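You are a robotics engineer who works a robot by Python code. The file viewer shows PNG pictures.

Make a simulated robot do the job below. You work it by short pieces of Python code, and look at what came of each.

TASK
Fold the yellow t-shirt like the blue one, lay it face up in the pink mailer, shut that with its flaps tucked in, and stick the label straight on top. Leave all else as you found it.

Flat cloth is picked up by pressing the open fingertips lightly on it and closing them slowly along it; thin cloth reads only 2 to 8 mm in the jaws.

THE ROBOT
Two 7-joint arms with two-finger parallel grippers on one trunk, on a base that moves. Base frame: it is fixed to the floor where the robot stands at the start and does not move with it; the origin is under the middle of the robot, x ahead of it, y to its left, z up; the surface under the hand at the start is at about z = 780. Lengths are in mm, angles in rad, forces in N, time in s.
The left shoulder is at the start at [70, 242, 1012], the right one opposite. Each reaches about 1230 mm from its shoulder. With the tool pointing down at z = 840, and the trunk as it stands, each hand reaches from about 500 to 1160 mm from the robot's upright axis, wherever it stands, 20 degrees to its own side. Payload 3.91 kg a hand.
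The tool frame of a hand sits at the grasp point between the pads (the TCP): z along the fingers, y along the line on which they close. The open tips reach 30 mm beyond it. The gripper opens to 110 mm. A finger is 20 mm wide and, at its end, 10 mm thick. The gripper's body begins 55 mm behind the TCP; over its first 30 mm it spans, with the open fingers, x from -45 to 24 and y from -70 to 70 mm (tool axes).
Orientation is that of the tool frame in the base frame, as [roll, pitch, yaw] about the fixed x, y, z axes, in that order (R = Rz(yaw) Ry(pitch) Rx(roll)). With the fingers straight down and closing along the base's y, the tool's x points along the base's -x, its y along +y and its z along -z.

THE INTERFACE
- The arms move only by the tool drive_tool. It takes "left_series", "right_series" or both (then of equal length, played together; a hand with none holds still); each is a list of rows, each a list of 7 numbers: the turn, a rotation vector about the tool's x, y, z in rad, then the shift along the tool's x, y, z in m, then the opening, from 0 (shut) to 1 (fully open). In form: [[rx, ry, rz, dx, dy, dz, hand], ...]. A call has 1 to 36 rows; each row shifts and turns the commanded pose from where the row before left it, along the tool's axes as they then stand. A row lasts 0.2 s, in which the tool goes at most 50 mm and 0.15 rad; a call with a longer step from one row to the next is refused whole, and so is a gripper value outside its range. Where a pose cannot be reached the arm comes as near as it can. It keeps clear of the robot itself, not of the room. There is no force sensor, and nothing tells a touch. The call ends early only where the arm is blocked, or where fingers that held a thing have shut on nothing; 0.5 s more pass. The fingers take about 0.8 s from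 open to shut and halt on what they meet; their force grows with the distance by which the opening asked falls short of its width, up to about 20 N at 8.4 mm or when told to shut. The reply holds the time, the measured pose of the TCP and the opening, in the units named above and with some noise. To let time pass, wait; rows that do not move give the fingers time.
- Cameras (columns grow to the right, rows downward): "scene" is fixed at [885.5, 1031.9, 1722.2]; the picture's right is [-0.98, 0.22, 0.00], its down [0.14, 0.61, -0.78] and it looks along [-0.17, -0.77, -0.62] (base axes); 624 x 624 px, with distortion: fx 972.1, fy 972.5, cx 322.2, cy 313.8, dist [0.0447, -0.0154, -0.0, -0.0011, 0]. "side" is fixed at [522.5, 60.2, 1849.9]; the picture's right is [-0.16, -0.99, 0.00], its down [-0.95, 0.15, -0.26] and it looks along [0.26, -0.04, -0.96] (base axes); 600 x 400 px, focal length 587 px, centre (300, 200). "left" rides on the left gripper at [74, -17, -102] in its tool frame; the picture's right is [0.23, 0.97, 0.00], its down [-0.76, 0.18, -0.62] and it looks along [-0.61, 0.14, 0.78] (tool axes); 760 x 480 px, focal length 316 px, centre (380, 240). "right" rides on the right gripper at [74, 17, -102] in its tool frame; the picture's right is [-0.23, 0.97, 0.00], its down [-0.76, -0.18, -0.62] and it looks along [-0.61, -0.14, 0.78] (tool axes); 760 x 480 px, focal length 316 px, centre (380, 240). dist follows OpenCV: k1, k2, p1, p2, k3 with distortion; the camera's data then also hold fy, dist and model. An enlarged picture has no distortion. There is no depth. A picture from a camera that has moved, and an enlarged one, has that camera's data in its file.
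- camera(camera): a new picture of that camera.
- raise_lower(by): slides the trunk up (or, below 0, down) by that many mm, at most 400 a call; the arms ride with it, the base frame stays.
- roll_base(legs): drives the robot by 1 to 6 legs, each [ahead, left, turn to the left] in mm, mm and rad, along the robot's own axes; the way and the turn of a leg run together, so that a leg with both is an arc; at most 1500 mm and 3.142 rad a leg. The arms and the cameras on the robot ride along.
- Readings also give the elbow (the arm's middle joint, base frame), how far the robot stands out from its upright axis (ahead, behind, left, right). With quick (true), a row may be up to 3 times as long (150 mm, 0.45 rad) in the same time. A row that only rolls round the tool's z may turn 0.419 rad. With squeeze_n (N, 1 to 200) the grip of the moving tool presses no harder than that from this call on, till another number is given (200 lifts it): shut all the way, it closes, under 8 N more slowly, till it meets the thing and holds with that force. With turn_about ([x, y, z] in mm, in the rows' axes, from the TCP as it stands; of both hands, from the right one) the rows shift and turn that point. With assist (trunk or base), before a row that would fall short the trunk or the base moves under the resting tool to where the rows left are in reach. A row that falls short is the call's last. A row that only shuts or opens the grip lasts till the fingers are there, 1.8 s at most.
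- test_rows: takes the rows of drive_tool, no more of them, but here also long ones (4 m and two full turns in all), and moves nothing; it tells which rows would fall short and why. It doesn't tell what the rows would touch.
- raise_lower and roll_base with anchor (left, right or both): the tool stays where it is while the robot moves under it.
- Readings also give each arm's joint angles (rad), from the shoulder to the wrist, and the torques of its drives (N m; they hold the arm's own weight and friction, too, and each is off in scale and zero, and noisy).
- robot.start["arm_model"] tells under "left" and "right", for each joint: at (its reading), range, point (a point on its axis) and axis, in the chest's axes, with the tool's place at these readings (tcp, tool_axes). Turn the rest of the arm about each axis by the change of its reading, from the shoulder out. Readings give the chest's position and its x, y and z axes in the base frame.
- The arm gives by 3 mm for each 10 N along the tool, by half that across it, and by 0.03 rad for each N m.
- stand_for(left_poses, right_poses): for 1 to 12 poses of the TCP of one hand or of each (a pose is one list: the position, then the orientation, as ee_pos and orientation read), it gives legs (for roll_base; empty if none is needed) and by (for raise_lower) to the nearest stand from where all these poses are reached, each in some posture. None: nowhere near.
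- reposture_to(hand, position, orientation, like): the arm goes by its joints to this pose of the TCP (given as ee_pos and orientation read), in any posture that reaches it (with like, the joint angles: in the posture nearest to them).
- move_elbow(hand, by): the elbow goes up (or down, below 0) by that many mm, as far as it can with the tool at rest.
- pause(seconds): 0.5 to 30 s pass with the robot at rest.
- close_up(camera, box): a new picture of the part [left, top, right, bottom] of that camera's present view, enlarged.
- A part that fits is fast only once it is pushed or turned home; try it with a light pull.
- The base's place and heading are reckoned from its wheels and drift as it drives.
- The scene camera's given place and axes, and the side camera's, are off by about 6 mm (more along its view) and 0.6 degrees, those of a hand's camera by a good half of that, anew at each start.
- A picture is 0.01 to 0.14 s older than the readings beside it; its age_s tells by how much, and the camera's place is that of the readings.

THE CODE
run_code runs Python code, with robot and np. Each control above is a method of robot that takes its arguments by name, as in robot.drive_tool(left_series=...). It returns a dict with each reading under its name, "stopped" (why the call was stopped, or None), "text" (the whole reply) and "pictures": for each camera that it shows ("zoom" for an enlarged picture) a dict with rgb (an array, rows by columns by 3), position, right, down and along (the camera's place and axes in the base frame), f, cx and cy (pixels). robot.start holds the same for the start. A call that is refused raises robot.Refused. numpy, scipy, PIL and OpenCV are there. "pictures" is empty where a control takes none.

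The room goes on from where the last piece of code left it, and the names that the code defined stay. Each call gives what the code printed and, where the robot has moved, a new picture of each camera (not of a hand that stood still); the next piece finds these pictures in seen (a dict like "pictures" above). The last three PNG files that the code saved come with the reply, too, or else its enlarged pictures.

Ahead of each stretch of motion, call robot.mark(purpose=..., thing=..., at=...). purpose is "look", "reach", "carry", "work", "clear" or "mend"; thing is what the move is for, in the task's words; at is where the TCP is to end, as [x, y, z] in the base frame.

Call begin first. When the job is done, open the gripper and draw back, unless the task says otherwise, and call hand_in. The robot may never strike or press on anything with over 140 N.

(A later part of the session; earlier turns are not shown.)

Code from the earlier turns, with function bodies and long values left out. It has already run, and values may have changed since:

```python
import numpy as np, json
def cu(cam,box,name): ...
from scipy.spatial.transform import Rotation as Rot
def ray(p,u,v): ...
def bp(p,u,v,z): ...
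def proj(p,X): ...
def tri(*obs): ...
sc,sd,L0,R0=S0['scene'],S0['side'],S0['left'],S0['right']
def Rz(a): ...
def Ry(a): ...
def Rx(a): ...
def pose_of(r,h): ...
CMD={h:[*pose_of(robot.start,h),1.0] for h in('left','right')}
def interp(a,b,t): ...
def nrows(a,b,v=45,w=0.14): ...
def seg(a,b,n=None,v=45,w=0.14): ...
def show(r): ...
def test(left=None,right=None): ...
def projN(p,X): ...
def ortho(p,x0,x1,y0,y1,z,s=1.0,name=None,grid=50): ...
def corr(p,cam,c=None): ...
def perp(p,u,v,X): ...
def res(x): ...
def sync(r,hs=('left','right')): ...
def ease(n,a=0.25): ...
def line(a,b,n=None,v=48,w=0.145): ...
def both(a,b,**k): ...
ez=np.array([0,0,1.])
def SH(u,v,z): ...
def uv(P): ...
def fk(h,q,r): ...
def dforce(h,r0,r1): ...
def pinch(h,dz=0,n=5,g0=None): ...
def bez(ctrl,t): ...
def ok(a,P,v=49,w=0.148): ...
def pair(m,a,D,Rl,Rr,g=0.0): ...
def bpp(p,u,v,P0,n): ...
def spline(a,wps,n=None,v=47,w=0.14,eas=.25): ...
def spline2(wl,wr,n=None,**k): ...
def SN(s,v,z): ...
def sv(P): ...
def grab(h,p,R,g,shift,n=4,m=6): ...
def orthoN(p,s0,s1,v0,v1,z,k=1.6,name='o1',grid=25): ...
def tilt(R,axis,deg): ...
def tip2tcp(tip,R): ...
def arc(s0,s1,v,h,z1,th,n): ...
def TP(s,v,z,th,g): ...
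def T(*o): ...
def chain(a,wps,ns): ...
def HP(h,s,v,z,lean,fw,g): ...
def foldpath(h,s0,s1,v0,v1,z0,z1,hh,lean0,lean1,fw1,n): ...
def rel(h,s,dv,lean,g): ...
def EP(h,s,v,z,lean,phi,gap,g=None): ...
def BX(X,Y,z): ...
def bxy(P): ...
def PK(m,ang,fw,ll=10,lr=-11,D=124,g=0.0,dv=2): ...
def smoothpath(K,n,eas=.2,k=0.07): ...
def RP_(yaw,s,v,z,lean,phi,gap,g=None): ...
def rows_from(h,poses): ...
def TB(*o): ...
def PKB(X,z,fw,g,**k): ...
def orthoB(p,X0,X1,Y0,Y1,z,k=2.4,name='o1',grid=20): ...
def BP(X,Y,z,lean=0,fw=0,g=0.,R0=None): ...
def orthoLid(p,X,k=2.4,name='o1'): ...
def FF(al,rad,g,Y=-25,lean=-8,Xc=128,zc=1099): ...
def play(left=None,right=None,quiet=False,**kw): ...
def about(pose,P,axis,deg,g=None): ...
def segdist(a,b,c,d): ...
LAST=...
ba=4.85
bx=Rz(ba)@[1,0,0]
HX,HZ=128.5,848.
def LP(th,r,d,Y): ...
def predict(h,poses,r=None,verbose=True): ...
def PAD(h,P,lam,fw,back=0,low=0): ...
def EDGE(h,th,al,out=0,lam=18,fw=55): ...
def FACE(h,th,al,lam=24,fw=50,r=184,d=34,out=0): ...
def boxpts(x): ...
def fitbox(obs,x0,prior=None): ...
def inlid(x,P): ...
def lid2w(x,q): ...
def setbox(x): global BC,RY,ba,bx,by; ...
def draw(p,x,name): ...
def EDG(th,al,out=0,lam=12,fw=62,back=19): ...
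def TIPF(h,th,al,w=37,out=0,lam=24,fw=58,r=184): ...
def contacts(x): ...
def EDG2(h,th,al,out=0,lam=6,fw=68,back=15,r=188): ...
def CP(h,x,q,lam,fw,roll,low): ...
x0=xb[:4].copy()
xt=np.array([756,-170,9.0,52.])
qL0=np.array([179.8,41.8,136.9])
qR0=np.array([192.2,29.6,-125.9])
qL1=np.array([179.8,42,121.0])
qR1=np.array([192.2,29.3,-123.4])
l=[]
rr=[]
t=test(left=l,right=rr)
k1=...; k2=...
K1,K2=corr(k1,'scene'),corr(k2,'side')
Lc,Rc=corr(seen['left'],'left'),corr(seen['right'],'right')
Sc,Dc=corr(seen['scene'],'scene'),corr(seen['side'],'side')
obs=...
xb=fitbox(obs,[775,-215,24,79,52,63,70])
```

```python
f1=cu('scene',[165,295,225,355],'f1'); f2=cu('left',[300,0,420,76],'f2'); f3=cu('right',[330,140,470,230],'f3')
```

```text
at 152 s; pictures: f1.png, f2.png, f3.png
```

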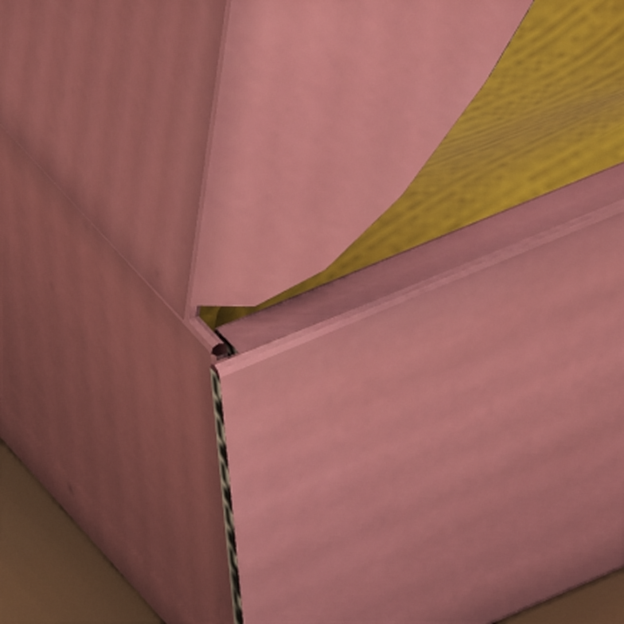

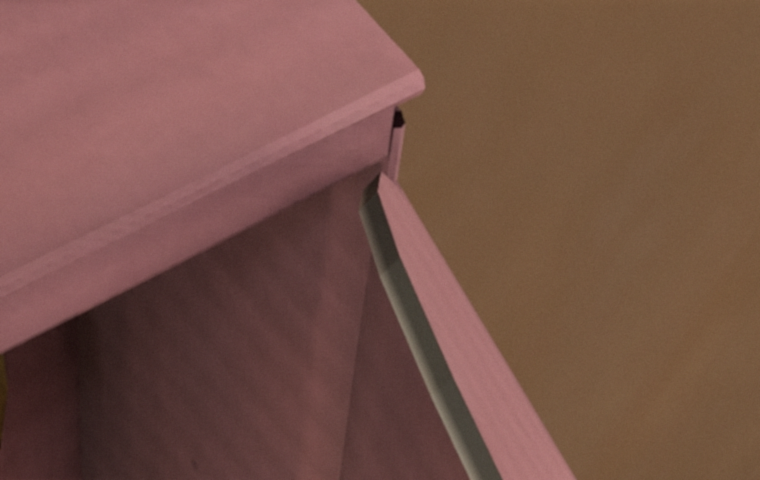

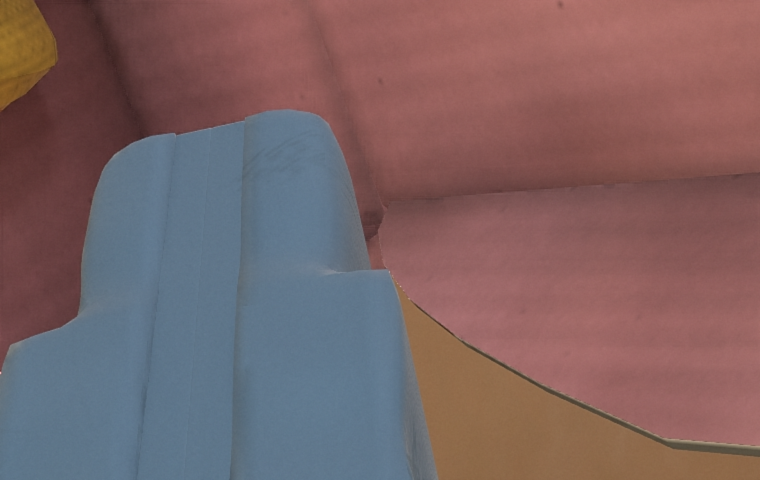

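```python
def prims(h,g):
    g=g*110/2; cy=-17 if h=='left' else 17
    return {'f+':([-10,g,8],[10,g+10,30]),'f-':([-10,-g-10,8],[10,-g,30]),'F+':([-10,g,-55],[10,g+15,8]),'F-':([-10,-g-15,-55],[10,-g,8]),
      'hous':([-26,-max(58,g+15),-105],[26,max(58,g+15),-55]),'bulge':([-46,-21,-108],[-24,21,-56]),'neck':([-42,-42,-160],[42,42,-105]),'cam':([58,cy-22,-134],[102,cy+22,-90]),'brk':([30,cy*.5-12,-165],[80,cy*.5+12,-115])}
def boxcloud(x,step=5):
    cx,cy,a,th,aL,aR,aF=x; Q=Rz(a); o=np.array([cx,cy,0]); t=np.radians(th); C={}
    def B(X,Y,z): return o+np.stack([X,Y,z],-1).reshape(-1,3)@Q.T
    def L(r,d,Y): return B(HX-r*np.cos(t)-d*np.sin(t),Y,HZ+r*np.sin(t)-d*np.cos(t))
    g=lambda a,b:np.linspace(a,b,int(abs(b-a)/step)+2)
    r_,Y=np.meshgrid(g(0,252.5),g(-127.5,127.5)); C['lid']=L(r_,0*r_-1.5,Y)
    r_,w=np.meshgrid(g(3,246),g(0,54.7)); m=(w<=np.interp(r_,[3,5,17,50,110,225.5,246],[0,10,21,35,54.7,54.7,0])+.1); r_,w=r_[m],w[m]
    for n,sg,al in(('flapL',1,aL),('flapR',-1,aR)): al=np.radians(al); C[n]=L(r_,w*np.sin(al),sg*(126.3+w*np.cos(al)))
    w,Y=np.meshgrid(g(0,56),g(-122,122)); al=np.radians(aF); C['front']=L(251+w*np.cos(al),w*np.sin(al),Y)
    P=[]
    X,z=np.meshgrid(g(-130,130),g(780,847))
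    for Y in(-140,-129,129,140): P.append(B(X,0*X+Y,z))
    Y,z=np.meshgrid(g(-140,140),g(780,846))
    for X in(-129.5,130): P.append(B(0*Y+X,Y,z))
    C['walls']=np.vstack(P); return C
def clear(h,pose,C,skip=()):
    p,R,g=pose; out=[]
    for n,P in C.items():
        q=(P-p)@R
        for k,(lo,hi) in prims(h,g).items():
            if (k[0].lower(),n) in skip: continue
            d=np.linalg.norm(np.maximum(0,np.maximum(np.array(lo)-q,q-np.array(hi))),axis=1).min(); out.append((round(float(d),1),k,n))
        out.append((round(float(np.linalg.norm(q-[0,0,-190],axis=1).min()-56),1),'ball',n))
    zs=[(p+R@np.array([a,b,c]))[2]-780 for lo,hi in prims(h,g).values() for a in(lo[0],hi[0]) for b in(lo[1],hi[1]) for c in(lo[2],hi[2])]
    out.append((round(float(min(min(zs),(p-190*R[:,2])[2]-56-780)),1),'any','table'))
    return sorted(out)[:2]
def PIN(h,x,al,g,back=0,psi=33,rg=200,wg=36):
    sg=1 if h=='left' else -1; O=lid2w(x,[0,0,0]); er=lid2w(x,[1,0,0])-O; ed=lid2w(x,[0,1,0])-O; eY=lid2w(x,[0,0,1])-O
    a=np.radians(al); ps=np.radians(psi); ew=sg*eY*np.cos(a)+ed*np.sin(a)
    z=-(er*np.cos(ps)+ew*np.sin(ps)); xx=er*np.sin(ps)-ew*np.cos(ps); R=np.stack([xx,np.cross(z,xx),z],1)
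    return (tip2tcp(O+sg*126.3*eY+rg*er+wg*ew-back*z,R),R,g)
xe=np.array([758,-162,5.0,27.])
seqs={}
for h,a0_ in(('left',41),('right',64)):
    s=[PIN(h,xb,a0_,.25,back=50),PIN(h,xb,a0_,.25)]; st=[xb,xb]
    x1=np.r_[xb[:3],72,97,97,70]; s.append(PIN(h,x1,97,0.03)); st.append(x1)
    for t_ in(.25,.5,.75,1):
        x=np.r_[x1[:4]+(xe-x1[:4])*t_,95,95,70]; s.append(PIN(h,x,95,.03)); st.append(x)
    seqs[h]=s; print(h,'turn to pregrasp',round(np.degrees(Rot.from_matrix(CMD[h][1].T@s[0][1]).magnitude())))
    for P,x in zip(s,st): print('  ',round(x[3]),clear(h,P,boxcloud(x),skip={('f','flapL'),('f','flapR')}))
    o=predict(h,s); print(np.array([np.r_[a[0],a[1]/1000] for a in o]).round(2).tolist())
```

```text
left turn to pregrasp 128
   77 [(37.1, 'f+', 'front'), (38.4, 'F+', 'front')]
   77 [(30.2, 'f-', 'lid'), (31.9, 'f+', 'lid')]
   72 [(12.2, 'F+', 'front'), (13.1, 'hous', 'front')]
   61 [(13.0, 'F+', 'front'), (14.2, 'F-', 'front')]
   50 [(13.0, 'F+', 'front'), (14.2, 'F-', 'front')]
   38 [(13.0, 'F+', 'front'), (14.2, 'F-', 'front')]
   27 [(13.0, 'F+', 'front'), (14.2, 'F-', 'front')]
left min margins [0.37, -0.36, 0.17, 0.74, 1.08, 0.61, 1.07] min|q6| 0.92 elbow z min 1312 y min 122 end q [2.6, -0.76, -2.4, 1.77, 1.17, -1.4, -0.31] elbow [ 293.8  122.1 1311.8] wrist [464.7 -74.5 884.3]
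[[2.4, -0.05, -1.99, 1.64, 1.64, -0.96, -1.93, 0.45, 0.45, 1.39], [2.34, -0.08, -2.03, 1.58, 1.6, -0.92, -1.93, 0.47, 0.43, 1.37], [2.4, -0.43, -2.15, 1.29, 1.78, -1.38, -1.12, 0.42, 0.26, 1.34], [2.49, -0.47, -2.19, 1.46, 1.63, -1.3, -0.97, 0.38, 0.24, 1.36], [2.55, -0.54, -2.24, 1.6, 1.47, -1.28, -0.77, 0.34, 0.21, 1.37], [2.6, -0.64, -2.31, 1.7, 1.31, -1.31, -0.54, 0.31, 0.17, 1.35], [2.6, -0.76, -2.4, 1.77, 1.17, -1.4, -0.31, 0.29, 0.12, 1.31]]
right turn to pregrasp 64
   77 [(20.6, 'f-', 'front'), (21.8, 'F-', 'front')]
   77 [(20.3, 'F-', 'front'), (21.5, 'hous', 'front')]
   72 [(12.2, 'F-', 'front'), (13.1, 'hous', 'front')]
   61 [(13.0, 'F-', 'front'), (14.2, 'F+', 'front')]
   50 [(13.0, 'F-', 'front'), (14.2, 'F+', 'front')]
   38 [(13.0, 'F-', 'front'), (14.2, 'F+', 'front')]
   27 [(13.0, 'F-', 'front'), (14.2, 'F+', 'front')]
right min margins [0.22, 0.53, -0.15, 0.31, -0.3, 0.85, 1.76] min|q6| 0.37 elbow z min 775 y min -511 end q [2.75, 2.04, -2.72, 2.2, -3.16, 0.38, 1.24] elbow [  22.5 -457.7  775. ] wrist [ 484.4 -299.   884.2]
[[2.26, 1.25, -2.05, 1.4, -0.94, 1.15, -0.82, 0.25, -0.47, 1.12], [2.2, 1.22, -2.06, 1.4, -0.93, 1.07, -0.82, 0.27, -0.47, 1.12], [2.35, 1.34, -2.19, 1.7, -1.41, 0.81, 0.07, 0.2, -0.49, 1.09], [2.36, 1.5, -2.2, 1.87, -1.62, 0.64, 0.2, 0.14, -0.51, 1.03], [2.34, 1.65, -2.23, 2.02, -2.02, 0.46, 0.52, 0.09, -0.51, 0.98], [2.46, 1.78, -2.43, 2.14, -2.71, 0.37, 1.07, 0.05, -0.5, 0.92], [2.75, 2.04, -2.72, 2.2, -3.16, 0.38, 1.24, 0.02, -0.46, 0.78]]
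at 152 s; pictures: none, as the robot has not moved
```

```python
def ik_to(h,q,r,off,P,it=3):
    for _ in range(it):
        tcp,Rt,pts,J=fk(h,q,r); e=np.r_[(P[0]-off-tcp)/1000,Rot.from_matrix(P[1]@Rt.T).as_rotvec()]
        q=q+J.T@np.linalg.solve(J@J.T+1e-5*np.eye(6),e)
    return q
def variant(h,dx=0,dy=0,dz=0,ez_=None):
    r=dict(LAST); q=np.array(r[h+'_joint angles']); off=np.array(r[h+'_ee_pos'])-fk(h,q,r)[0]; c0=np.array(r['chest position'])
    for t_ in np.linspace(0,1,16)[1:]:
        r['chest position']=c0+np.array([dx,dy,dz])*t_; q=ik_to(h,q,r,off,CMD[h])
    if ez_:
        for _ in range(200):
            tcp,Rt,pts,J=fk(h,q,r); e=ez_-pts[3][2]-off[2]
            if abs(e)<4: break
            nv=np.linalg.svd(J)[2][-1]; s=np.sign((fk(h,q+.01*nv,r)[2][3][2]-pts[3][2])*e); q=ik_to(h,q+.02*s*nv,r,off,CMD[h],2)
    r[h+'_joint angles']=q; return r
print('handle',[bpp(corr(sc,'scene'),u,v,[226,-705,0],[-.101,.995,0]) for u,v in[(510,20),(575,2)]])
for dx,dy in[(0,0),(0,-90),(-100,-90)]:
    print('== base',dx,dy)
    for h,zs in(('left',(None,1150,1050)),('right',(1200,1330))):
        for z_ in zs:
            print(z_,end=' '); predict(h,seqs[h],r=variant(h,dx,dy,0,z_))
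```

```text
handle [array([ 110.4, -716.7,  968.5]), array([ -29.7, -731. ,  988.2])]
== base 0 0
None left min margins [0.37, -0.36, 0.17, 0.74, 1.08, 0.61, 1.07] min|q6| 0.92 elbow z min 1312 y min 122 end q [2.6, -0.76, -2.4, 1.77, 1.17, -1.4, -0.31] elbow [ 293.9  122.2 1311.8] wrist [464.7 -74.5 884.3]
1150 left min margins [0.61, -0.16, 0.27, 0.74, 1.33, 0.34, 1.06] min|q6| 1.11 elbow z min 1298 y min 203 end q [2.34, -0.56, -2.3, 1.77, 0.95, -1.67, -0.46] elbow [ 411.9  203.  1297.6] wrist [464.7 -74.5 884.3]
1050 left min margins [0.78, -0.04, 0.36, 0.74, 1.5, 0.18, 1.03] min|q6| 1.25 elbow z min 1250 y min 257 end q [2.18, -0.44, -2.21, 1.77, 0.77, -1.82, -0.6] elbow [ 481.5  257.1 1258.9] wrist [464.7 -74.5 884.3]
1200 right min margins [-1.02, 1.08, -1.75, 0.31, 2.09, 1.11, 1.54] min|q6| 0.1 elbow z min 1038 y min -511 end q [3.99, 1.43, -4.31, 2.2, -0.77, -0.64, -0.79] elbow [  57.8 -510.5 1038.5] wrist [ 484.4 -299.   884.3]
1330 right min margins [-1.34, 0.82, -2.04, 0.31, 1.67, 0.97, 0.72] min|q6| 0.23 elbow z min 1017 y min -511 end q [4.31, 1.44, -4.6, 2.2, -0.74, -0.61, -0.85] elbow [  50.9 -511.1 1017. ] wrist [ 484.4 -299.   884.3]
== base 0 -90
None left min margins [0.29, -0.33, 0.11, 0.56, 1.06, 0.64, 1.07] min|q6| 0.81 elbow z min 1335 y min 45 end q [2.66, -0.73, -2.46, 1.95, 1.12, -1.36, -0.15] elbow [ 282.    44.5 1334.9] wrist [464.7 -74.5 884.3]
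1150 left min margins [0.59, -0.05, 0.22, 0.56, 1.33, 0.3, 1.07] min|q6| 1.06 elbow z min 1323 y min 165 end q [2.35, -0.45, -2.34, 1.95, 0.88, -1.71, -0.37] elbow [ 432.5  164.8 1322.8] wrist [464.7 -74.5 884.3]
1050 left min margins [0.78, 0.1, 0.33, 0.56, 1.5, 0.12, 1.03] min|q6| 1.23 elbow z min 1261 y min 237 end q [2.17, -0.3, -2.23, 1.95, 0.69, -1.88, -0.55] elbow [ 509.8  237.3 1273.4] wrist [464.7 -74.5 884.3]
1200 right min margins [-0.3, 1.05, -1.01, 0.2, 2.26, 1.21, 1.73] min|q6| 0.05 elbow z min 1023 y min -601 end q [3.26, 1.51, -3.58, 2.32, -0.61, -0.8, -1.0] elbow [ 110.  -600.6 1023.4] wrist [ 484.4 -299.   884.3]
1330 right min margins [-0.08, 0.34, -0.92, 0.2, 1.78, 1.1, 0.78] min|q6| 0.11 elbow z min 678 y min -598 end q [3.01, 2.22, -2.92, 2.32, 0.11, -0.57, -2.22] elbow [  71.4 -492.2  677.8] wrist [ 484.4 -299.1  884.3]
== base -100 -90
None left min margins [0.45, -0.24, -0.03, 0.72, 1.11, 0.67, 0.89] min|q6| 0.82 elbow z min 1315 y min 82 end q [2.47, -0.65, -2.6, 1.79, 0.99, -1.34, -0.24] elbow [ 262.6   81.9 1314.8] wrist [464.7 -74.5 884.3]
1150 left min margins [0.66, -0.0, 0.13, 0.72, 1.35, 0.42, 0.89] min|q6| 0.99 elbow z min 1299 y min 188 end q [2.27, -0.41, -2.44, 1.79, 0.78, -1.59, -0.45] elbow [ 366.8  187.7 1299.4] wrist [464.7 -74.5 884.3]
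1050 left min margins [0.84, 0.16, 0.28, 0.72, 1.49, 0.27, 0.86] min|q6| 1.14 elbow z min 1241 y min 267 end q [2.1, -0.24, -2.29, 1.79, 0.58, -1.74, -0.64] elbow [ 434.9  266.9 1249.2] wrist [464.7 -74.5 884.3]
1200 right min margins [0.27, 1.01, -0.53, 0.39, 2.26, 1.15, 1.73] min|q6| 0.01 elbow z min 1078 y min -578 end q [2.29, 1.31, -2.64, 2.12, -0.6, -0.84, -0.83] elbow [ 117.2 -578.5 1077.9] wrist [ 484.4 -299.   884.3]
1330 right min margins [0.27, 0.72, -0.88, 0.39, 1.62, 1.01, 0.89] min|q6| 0.02 elbow z min 1013 y min -589 end q [1.84, 1.41, -2.11, 2.12, -0.56, -0.76, -1.0] elbow [  97.  -588.5 1013. ] wrist [ 484.4 -299.   884.3]
at 152 s; pictures: none, as the robot has not moved
```

```python
def pseq(xe,psi=33):
    out={}
    for h,a0_ in(('left',41),('right',64)):
        pre=PIN(h,xb,a0_,.25,back=50,psi=psi)
        s=seg(CMD[h],pre,n=4)+[PIN(h,xb,a0_,.25,psi=psi)]
        for t_ in np.linspace(0,1,5)[1:]:
            x=xb[:4]+(np.r_[xe[:3],66]-xb[:4])*t_; s.append(PIN(h,x,a0_+(97-a0_)*t_,.03,psi=psi))
        for th_ in np.linspace(66,xe[3],9)[1:]: s.append(PIN(h,np.r_[xe[:3],th_],96,.03,psi=psi))
        out[h]=s
    return out
for xe in([758,-162,5,27],[770,-145,5,27],[775,-145,0,27],[770,-145,10,27]):
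    s=pseq(np.array(xe,float)); print(xe); t=test(left=s['left'],right=s['right'])
```

```text
[758, -162, 5, 27]
every row is in reach
[770, -145, 5, 27]
every row is in reach
[775, -145, 0, 27]
every row is in reach
[770, -145, 10, 27]
every row is in reach
at 152 s; pictures: scene, side
```

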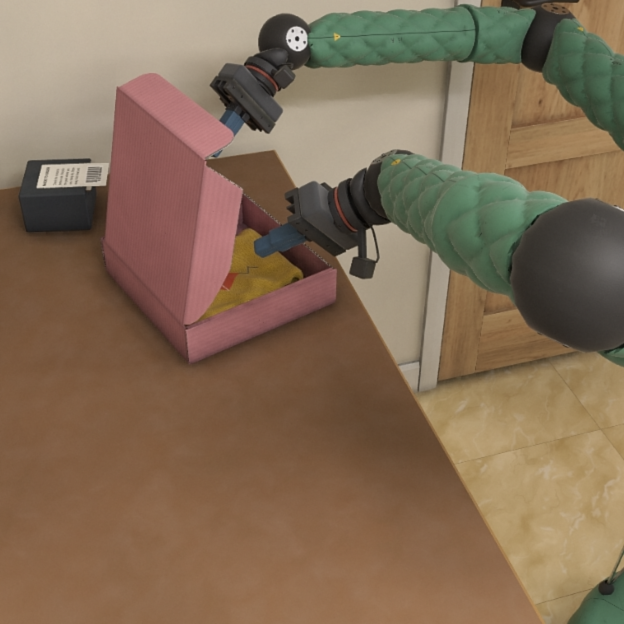

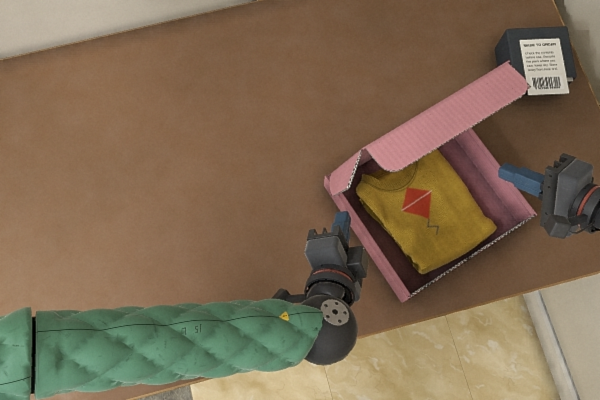

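```python
import inspect
print(xb)
from PIL import Image
r=robot.camera(camera='scene'); Image.fromarray(r['pictures']['scene']['rgb']).save('s1.png')
r=robot.camera(camera='side'); Image.fromarray(r['pictures']['side']['rgb']).save('s2.png')
print(r['text'])
```

```text
[ 769.6 -215.5   22.6   77.3   41.    64.1   70. ]
taken
at 152 s; pictures: s1.png, s2.png
```

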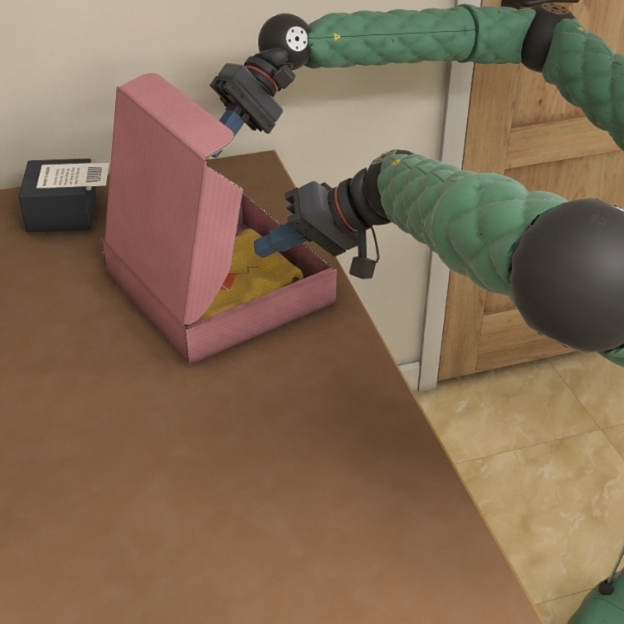

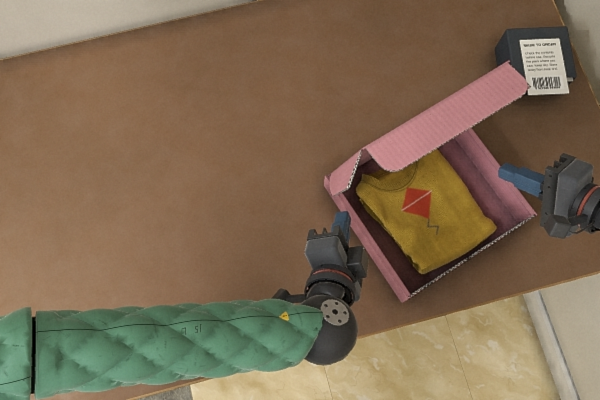

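```python
C=boxcloud(xb)
A={}
for h,a0 in(('left',41),('right',64)):
    pre=PIN(h,xb,a0,.3,back=50)
    A[h]=seg(CMD[h],pre,n=16)
    print(h,np.round(CMD[h][0]),np.round(pre[0]),np.round(pre[1][:,2],2))
    print([clear(h,p,C)[0] for p in A[h]])
    print([clear(h,PIN(h,xb,a0,.3,back=b),C) for b in (40,20,0)])
```

```text
left [705. -33. 982.] [ 715.  -36. 1097.] [ 0.7 -0.2 -0.7]
[(25.1, 'f+', 'flapL'), (21.8, 'f+', 'flapL'), (18.5, 'f+', 'flapL'), (15.5, 'f+', 'flapL'), (13.3, 'f+', 'flapL'), (11.9, 'f+', 'flapL'), (11.8, 'f+', 'flapL'), (12.1, 'f+', 'flapL'), (11.7, 'f+', 'flapL'), (11.2, 'f+', 'flapL'), (11.8, 'f+', 'flapL'), (13.0, 'f+', 'flapL'), (14.3, 'f-', 'flapL'), (17.1, 'f-', 'flapL'), (21.3, 'f-', 'flapL'), (26.4, 'f+', 'flapL')]
[[(19.6, 'f+', 'flapL'), (19.6, 'f-', 'flapL')], [(16.5, 'f+', 'flapL'), (16.5, 'f-', 'flapL')], [(16.5, 'F+', 'flapL'), (16.5, 'F-', 'flapL')]]
right [ 742. -318.  988.] [ 832. -364. 1093.] [ 0.5  0.5 -0.7]
[(93.2, 'hous', 'front'), (85.5, 'hous', 'front'), (78.3, 'hous', 'front'), (71.2, 'f+', 'flapR'), (63.6, 'f+', 'flapR'), (56.2, 'f+', 'flapR'), (48.9, 'f+', 'flapR'), (41.8, 'f+', 'flapR'), (34.1, 'f+', 'flapR'), (25.9, 'f+', 'flapR'), (17.9, 'f+', 'flapR'), (12.8, 'f+', 'flapR'), (12.8, 'f+', 'flapR'), (14.9, 'f+', 'flapR'), (19.7, 'f+', 'flapR'), (20.3, 'f-', 'front')]
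[[(19.5, 'f-', 'flapR'), (19.7, 'f+', 'flapR')], [(16.4, 'f-', 'flapR'), (16.6, 'f+', 'flapR')], [(16.4, 'F-', 'flapR'), (16.4, 'f-', 'flapR')]]
at 152 s; pictures: none, as the robot has not moved
```

```python
preL=PIN('left',xb,41,.34,back=55); preR=PIN('right',xb,64,.34,back=55)
def via(h,pre,off,t=.5):
    m=interp(CMD[h],pre,t); return (m[0]+np.array(off),m[1],m[2])
l,r_=spline2([via('left',preL,-12*bx),preL],[via('right',preR,-10*bx,.6),preR])
print(len(l),min(clear('left',p,C)[0] for p in l),min(clear('right',p,C)[0] for p in r_))
predict('left',l); predict('right',r_)
robot.mark(purpose='reach',thing='side flaps of the pink mailer',at=[float(v) for v in PIN('left',xb,41,.3)[0]])
r=play(left=l,right=r_)
```

```text
19 (18.2, 'f-', 'flapL') (20.3, 'f-', 'front')
left min margins [0.57, 0.36, 0.55, 0.68, 1.22, 0.93, 1.07] min|q6| 0.83 elbow z min 1281 y min 454 end q [2.4, -0.04, -1.98, 1.64, 1.64, -0.97, -1.93] elbow [ 451.5  454.4 1394. ] wrist [ 588.5   -2.2 1241.3]
right min margins [0.71, 1.03, 0.53, 0.73, 1.81, 0.84, 1.16] min|q6| 0.83 elbow z min 1018 y min -509 end q [2.26, 1.25, -2.04, 1.39, -0.94, 1.16, -0.81] elbow [ 244.  -473.9 1114.6] wrist [ 730.4 -456.8 1231.3]
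left [ 713.   -34.7 1100.6] err [ 1.   0.7 -0.2] rot err 0.011 gap 36.0 q [2.403, -0.045, -1.988, 1.644, 1.642, -0.958, -1.936]
right [ 829.4 -366.1 1095. ] err [ 0.4  0.5 -1.4] rot err 0.004 gap 37.0 q [2.281, 1.255, -2.068, 1.401, -0.937, 1.152, -0.815]
t 156.4 stopped None
at 156 s; pictures: scene, right, left, side
```

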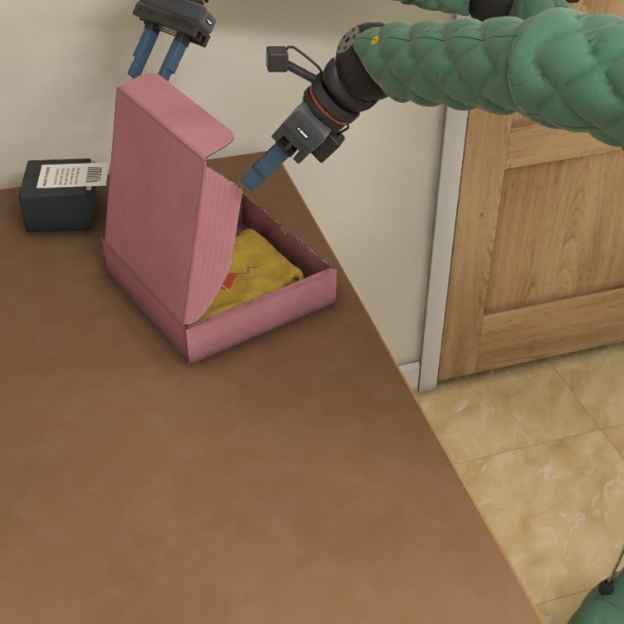

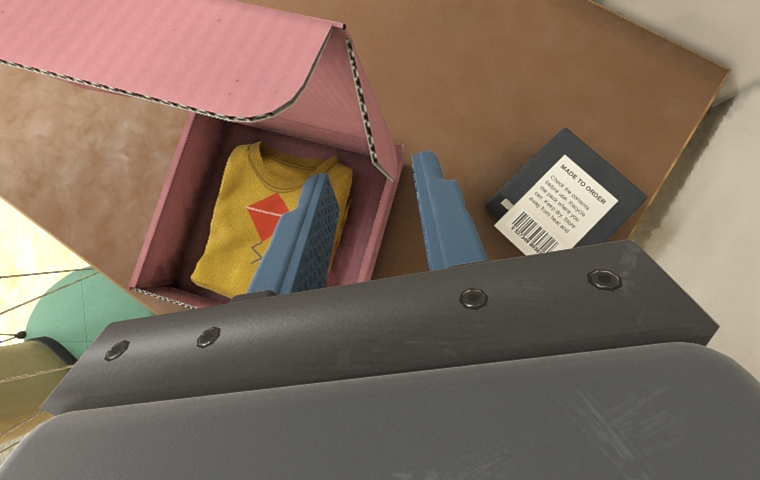

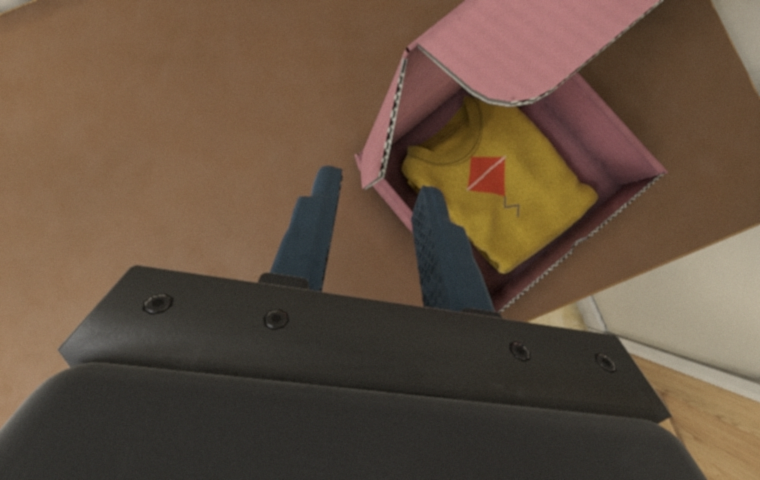

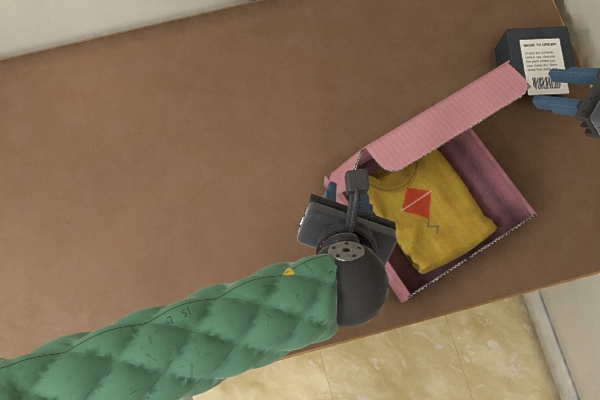

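```python
pL=corr(seen['left'],'left'); pR=corr(seen['right'],'right'); pS=corr(seen['scene'],'scene'); pT=corr(seen['side'],'side')
draw(pL,xb,'a'); draw(pR,xb,'b')
obs=[('lidL',pL,413,47),('tipL',pL,381,177),('lidR',pR,344,27),('tipR',pR,376,163),('FR',pL,665,172),('FL',pR,130,288),('BR',pR,402,146),('BL',pL,357,155)]
x2=fitbox(obs,xb)
```

```text
fit [767.6, -217.5, 23.1, 77.3, 38.3, 63.4, 70.0] [('lidL', 1.1), ('tipL', 0.5), ('lidR', 1.6), ('tipR', 0.2), ('FR', 7.9), ('FL', 6.5), ('BR', 2.7), ('BL', 0.5)]
at 156 s; pictures: a.png, b.png
```

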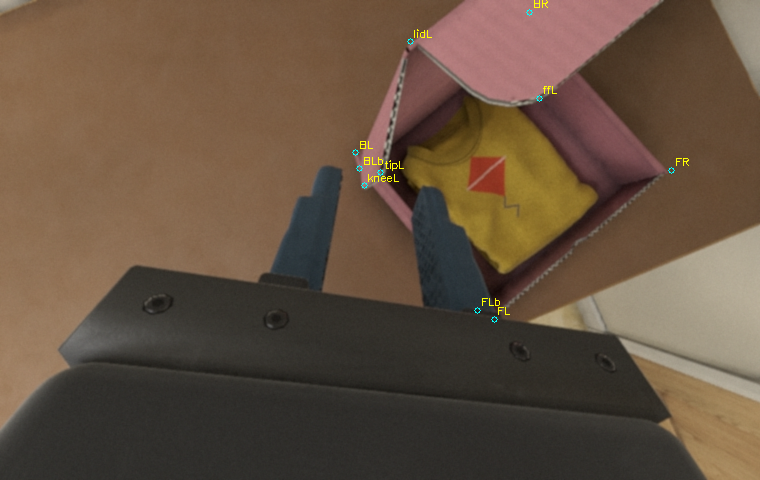

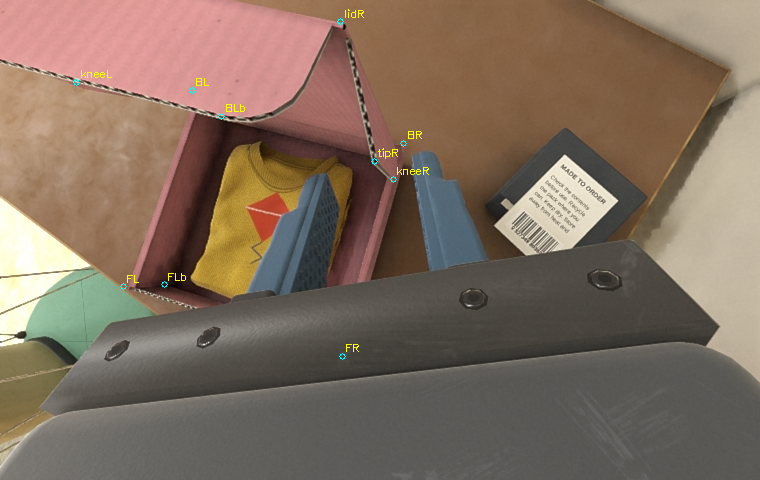

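```python
z1=corr(cu('left',[480,110,720,330],'z1'),'left'); z2=corr(cu('right',[90,230,250,330],'z2'),'right'); z3=corr(cu('side',[310,50,560,310],'z3'),'side')
for z,n in((z1,'z1'),(z2,'z2'),(z3,'z3')): draw(z,x2,n)
```

```text
at 156 s; pictures: z1.png, z2.png, z3.png
```

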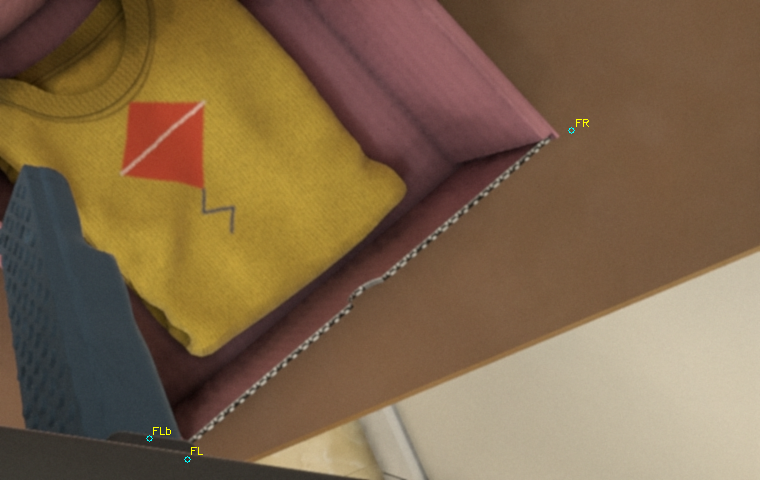

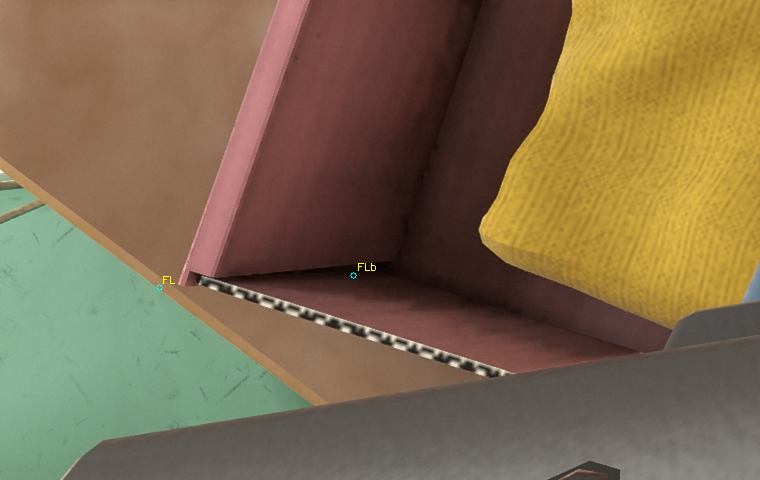

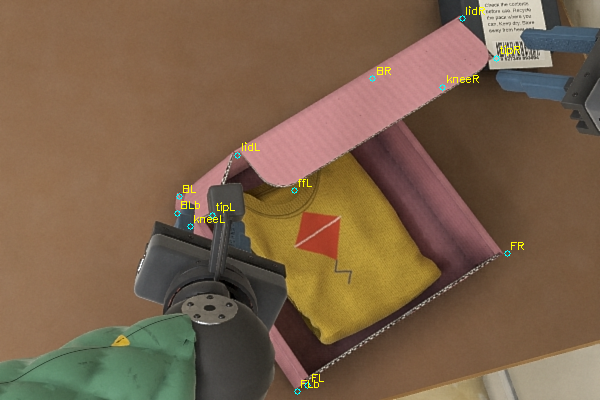

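```python
z4=corr(cu('scene',[90,170,360,380],'z4'),'scene'); draw(z4,x2,'z4')
setbox(x2)
def inbox(P,x=None):
    x=x2 if x is None else x
    return np.round(Rz(-x[2])@(np.array(P)-np.array([x[0],x[1],0])),1)
for n,z,u,v in [('FR l',z1,558,136),('FR side',z3,502,254),('FL r',z2,179,284),('fw r1',z2,203,280),('fw r2',z2,500,376),('fw l1',z1,547,141),('fw l2',z1,195,438),('notch a',z1,385,277),('notch b',z1,349,308),('sw in r',z2,218,275),('sw in r2',z2,305,5),('sw out r2',z2,276,5),('sw out l',z1,440,3),('fw side1',z3,494,256),('fw side2',z3,320,372)]:
    print(n,inbox(bp(z,u,v,846.5)))
```

```text
FR l [-127.2 -132.7  846.5]
FR side [-127.2 -135.2  846.5]
FL r [-127.4  135.4  846.5]
fw r1 [-124.7  129.5  846.5]
fw r2 [-125.8   45.8  846.5]
fw l1 [-125.4 -126.2  846.5]
fw l2 [-124.2  129.1  846.5]
notch a [-124.5   -7.7  846.5]
notch b [-124.7   18.6  846.5]
sw in r [-122.4  126.1  846.5]
sw in r2 [-50.8 127.3 846.5]
sw out r2 [-52.9 135.  846.5]
sw out l [ -29.8 -134.   846.5]
fw side1 [-124.1 -126.   846.5]
fw side2 [-125.2  119.3  846.5]
at 156 s; pictures: z4.png
```

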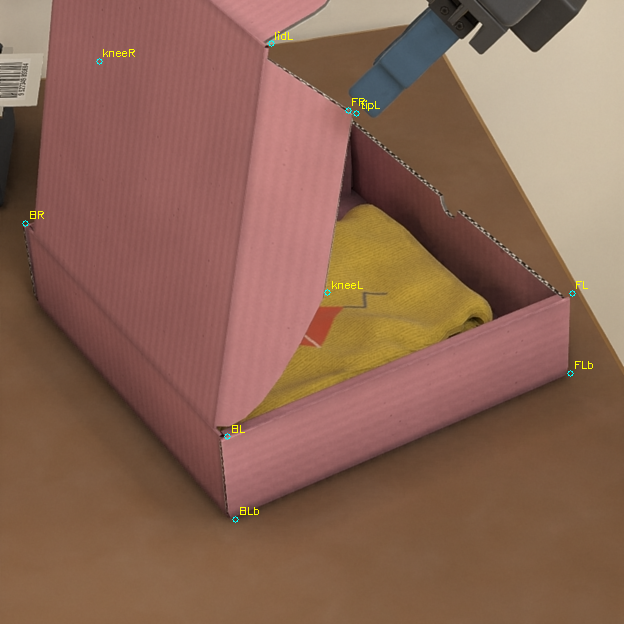

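```python
z5=corr(cu('left',[310,30,500,200],'z5'),'left'); z6=corr(cu('right',[290,10,480,200],'z6'),'right'); z7=corr(cu('scene',[150,280,254,384],'z7'),'scene')
print([z['rgb'].shape for z in (z5,z6,z7)])
for n,o in [('FL',[(z2,179,284),(z4,570,297)]),('FR',[(z1,558,136),(z3,502,254)])]:
    P,e=tri(*o); print(n,inbox(P),e)
```

```text
[(480, 760, 3), (480, 760, 3), (624, 624, 3)]
FL [-128.8  138.6  842.9] [0.3, 0.3]
FR [-127.8 -136.   843.5] [0.8, 0.8]
at 156 s; pictures: z5.png, z6.png, z7.png
```

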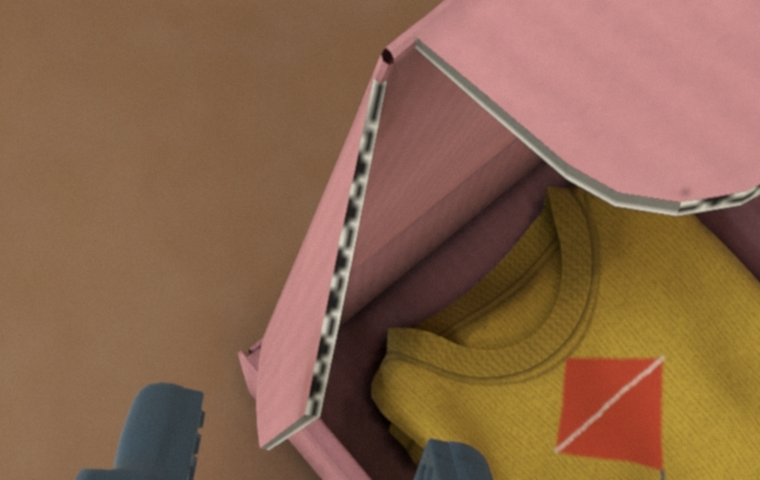

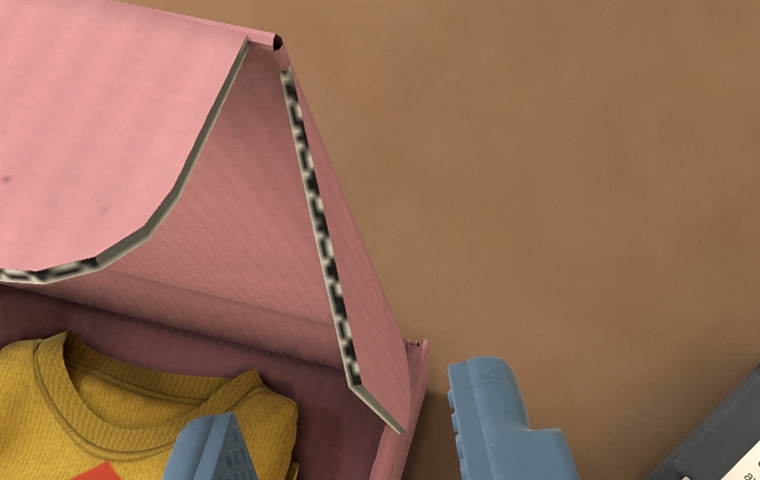

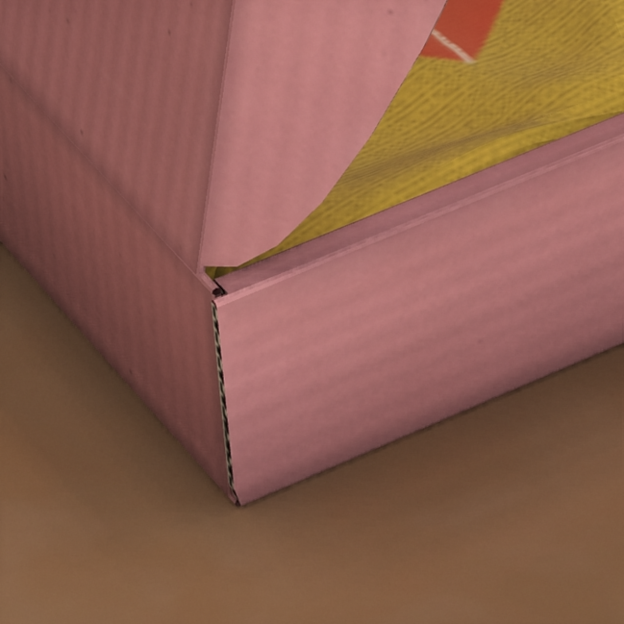

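```python
G={}
for n,o in [('FL',[(z2,179,284),(z4,570,297)]),('FR',[(z1,558,136),(z3,502,254)]),('BL',[(z5,239,353),(z7,214,301)]),('BR',[(z6,428,341),(z4,24,223)]),('lidL',[(z5,387,57),(z4,268,47)]),('lidR',[(z6,278,43),(z3,462,18)]),('tipL',[(z5,313,416),(z4,353,117)]),('tipR',[(z6,355,387),(z3,496,59)]),('kneeL',[(z5,266,446),(z4,324,292)])]:
    P,e=tri(*o); G[n]=P; print(n,inbox(P),e, np.round(inlid(x2,P),1) if n[0] in 'ltk' else '')
print('BLb',inbox(bp(z7,240,505,780)),'FLb',inbox(bp(z4,569,372,780)))
```

```text
FL [-128.8  138.6  842.9] [0.3, 0.3] 
FR [-127.8 -136.   843.5] [0.8, 0.8] 
BL [133.1 140.7 845.5] [1.9, 1.9] 
BR [ 129.8 -141.8  845.7] [0.4, 0.4] 
lidL [  75.6  128.9 1092.2] [1.0, 1.0] [249.8  -2.  128.9]
lidR [  73.8 -127.9 1091.8] [0.0, 0.0] [ 249.8   -0.1 -127.9]
tipL [  46.7  168.6 1057.5] [0.9, 0.9] [222.3  33.9 168.6]
tipR [  30.7 -150.3 1057.3] [0.6, 0.6] [ 225.7   49.5 -150.3]
kneeL [ 71.6 168.3 947.3] [1.0, 1.0] [109.4  33.7 168.3]
BLb [132.3 137.8 780. ] FLb [-129.5  138.8  780. ]
at 156 s; pictures: none, as the robot has not moved
```

```python
xb=np.array([768.3,-216.8,23.0,77.4,38.5,63.8,70.]); setbox(xb)
AL0={'left':38.5,'right':63.8}
S={h:line(CMD[h],PIN(h,xb,AL0[h],.18),n=5) for h in AL0}
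for h in S: S[h]=S[h]+[PIN(h,xb,AL0[h],0.)]
robot.mark(purpose='reach',thing='side flaps of the pink mailer',at=[float(v) for v in S['left'][-1][0]])
r=play(left=S['left'],right=S['right'])
print(r['text'])
```

```text
left [ 747.3  -43.6 1060.9] err [0.6 0.6 0.3] rot err 0.003 gap 2.9 q [2.337, -0.072, -2.025, 1.592, 1.599, -0.913, -1.969]
right [ 857.5 -340.8 1057.1] err [-0.1  0.4 -0.4] rot err 0.006 gap 2.5 q [2.229, 1.213, -2.1, 1.4, -0.902, 1.068, -0.84]
t 158.7 stopped None
t: 158.7
left_ee_pos: [747.3, -43.6, 1060.9]
left_orientation: [-2.918, -0.7, -0.634]
left_finger_gap: 2.9
left_joint angles: [2.337, -0.072, -2.025, 1.592, 1.599, -0.913, -1.969]
left_joint torques: [31.11, 9.57, 10.74, -14.52, -0.57, 0.37, 0.48]
left_elbow: [467.0, 450.0, 1372.0]
right_ee_pos: [857.5, -340.8, 1057.1]
right_orientation: [3.014, -0.768, 0.935]
right_finger_gap: 2.5
right_joint angles: [2.229, 1.213, -2.1, 1.4, -0.902, 1.068, -0.84]
right_joint torques: [27.75, -20.85, 20.96, -3.52, 0.49, -0.59, -0.22]
right_elbow: [256.0, -459.0, 1131.0]
left joints allow a turn about the tool's z of: [0.873, -5.061]
right joints allow a turn about the tool's z of: [4.014, -2.094]
trunk travel left (down, up): [-457.0, 483.0]
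robot x, y, heading: [0.9, 276.0, 0.004]
stands out: [880.0, 270.0, 310.0, 830.0]
chest position: [7.6, 272.1, 1010.9]
chest axes: [[1.0, 0.0027, -0.0085], [-0.0027, 1.0, 0.006], [0.0085, -0.006, 0.9999]]
at 159 s; pictures: scene, right, left, side
```

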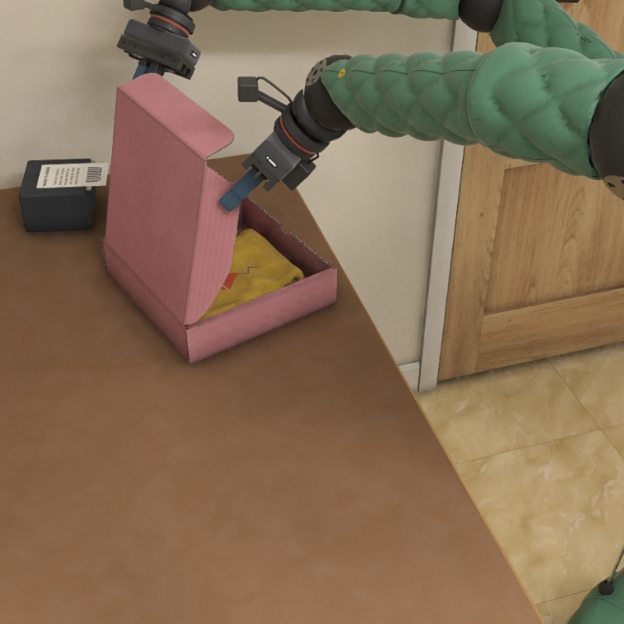

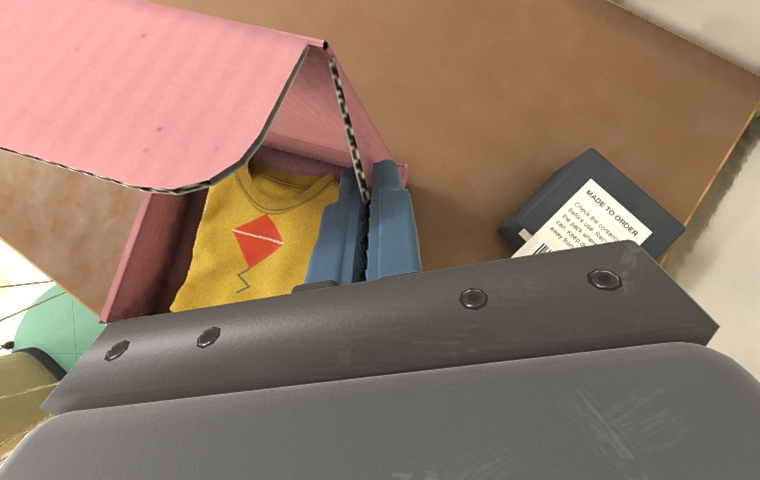

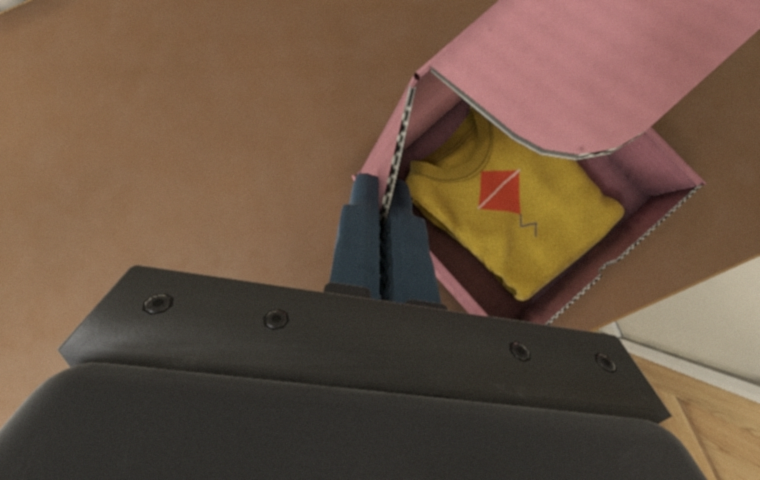

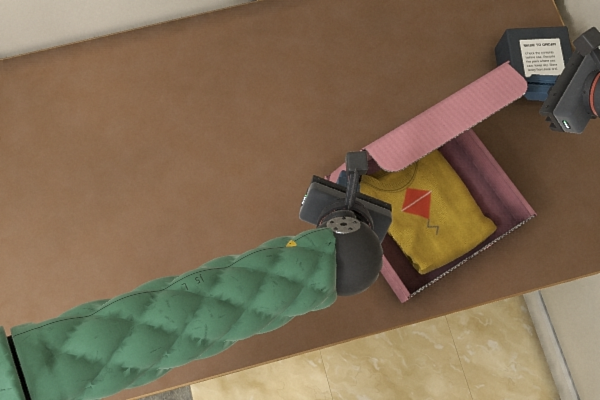

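```python
xe=np.array([753,-161,5.2,66.])
def stage(n):
    S={}
    for h in AL0:
        S[h]=[]
        for t_ in ease(n):
            p,R,g=PIN(h,xb[:4]+(xe-xb[:4])*t_,AL0[h]+(96-AL0[h])*t_,0.); S[h].append((p+ez*0.8*t_,R,g))
    return S
n=10
while True:
    S=stage(n)
    if all(ok(CMD[h],S[h],v=25,w=.12) for h in S): break
    n+=1
print(n)
S2={h:[PIN(h,np.r_[xe[:3],t_],96,0.) for t_ in np.linspace(66,26,11)[1:]] for h in AL0}
for h in S: predict(h,S[h]); predict(h,S[h]+S2[h])
test(left=S['left']+S2['left'],right=S['right']+S2['right'])
for t_ in (.5,1):
    x=np.r_[xb[:4]+(xe-xb[:4])*t_,38.5+(96-38.5)*t_,63.8+(96-63.8)*t_,70]; C=boxcloud(x)
    print([clear(h,PIN(h,x,x[4] if h=='left' else x[5],0.03),C,skip=[('f+','flapL'),('f-','flapL'),('f+','flapR'),('f-','flapR')]) for h in AL0])
```

```text
10
left min margins [0.52, 0.13, 0.41, 0.89, 1.27, 0.86, 1.08] min|q6| 0.92 elbow z min 1370 y min 339 end q [2.45, -0.27, -2.15, 1.61, 1.47, -1.15, -1.07] elbow [ 422.1  339.2 1387.4] wrist [ 574.3  -66.8 1137.1]
left min margins [0.44, -0.3, 0.2, 0.73, 1.27, 0.48, 1.08] min|q6| 0.92 elbow z min 1308 y min 145 end q [2.51, -0.7, -2.36, 1.77, 1.11, -1.53, -0.34] elbow [ 336.   145.3 1308.4] wrist [459.1 -77.3 877.3]
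right min margins [0.52, 1.1, 0.33, 0.5, 0.89, 0.96, 2.21] min|q6| 0.82 elbow z min 1051 y min -505 end q [2.45, 1.47, -2.23, 2.02, -1.97, 0.88, 0.73] elbow [ 152.6 -505.3 1051.3] wrist [ 594.2 -285.9 1136.9]
right min margins [0.26, 0.54, -0.14, 0.29, -0.42, 0.96, 1.62] min|q6| 0.39 elbow z min 782 y min -512 end q [2.71, 2.03, -2.7, 2.22, -3.28, 0.39, 1.38] elbow [  16.2 -460.9  782.3] wrist [ 479.2 -296.4  877.2]
every row is in reach
[[(1.6, 'F-', 'flapL'), (1.6, 'f-', 'flapL')], [(1.6, 'F-', 'flapR'), (1.6, 'f-', 'flapR')]]
[[(1.6, 'F+', 'flapL'), (1.6, 'f+', 'flapL')], [(1.6, 'F+', 'flapR'), (1.6, 'f+', 'flapR')]]
at 159 s; pictures: scene, side
```

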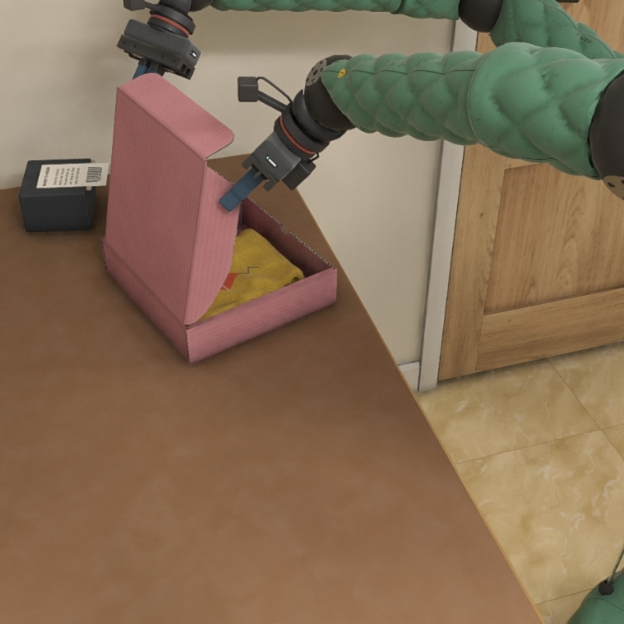

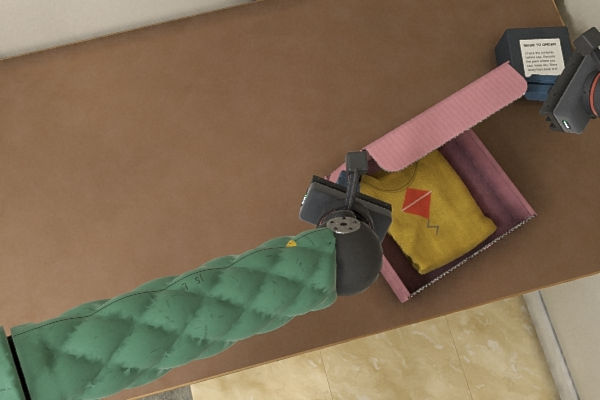

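```python
S=stage(14)
robot.mark(purpose='work',thing='side flaps of the pink mailer (fold in)',at=[float(v) for v in S['left'][-1][0]])
r=play(left=S['left'],right=S['right'])
print(r['left_joint torques'],r['right_joint torques'],r['left_elbow'],r['right_elbow'])
```

```text
left [ 732.4  -41.  1033.9] err [0.9 0.6 0.6] rot err 0.008 gap 2.8 q [2.347, -0.211, -2.061, 1.607, 1.367, -1.262, -1.096]
right [ 753.2 -283.  1033.1] err [-0.2 -0.7 -0.2] rot err 0.009 gap 2.5 q [2.353, 1.47, -2.131, 2.014, -1.983, 0.895, 0.733]
t 161.9 stopped None
[29.17, 13.49, 10.07, -14.92, -0.89, 0.26, 0.52] [16.76, -24.74, 21.04, -1.03, -0.08, -1.18, -0.44] [453.0, 377.0, 1365.0] [146.0, -499.0, 1058.0]
at 162 s; pictures: scene, right, left, side
```

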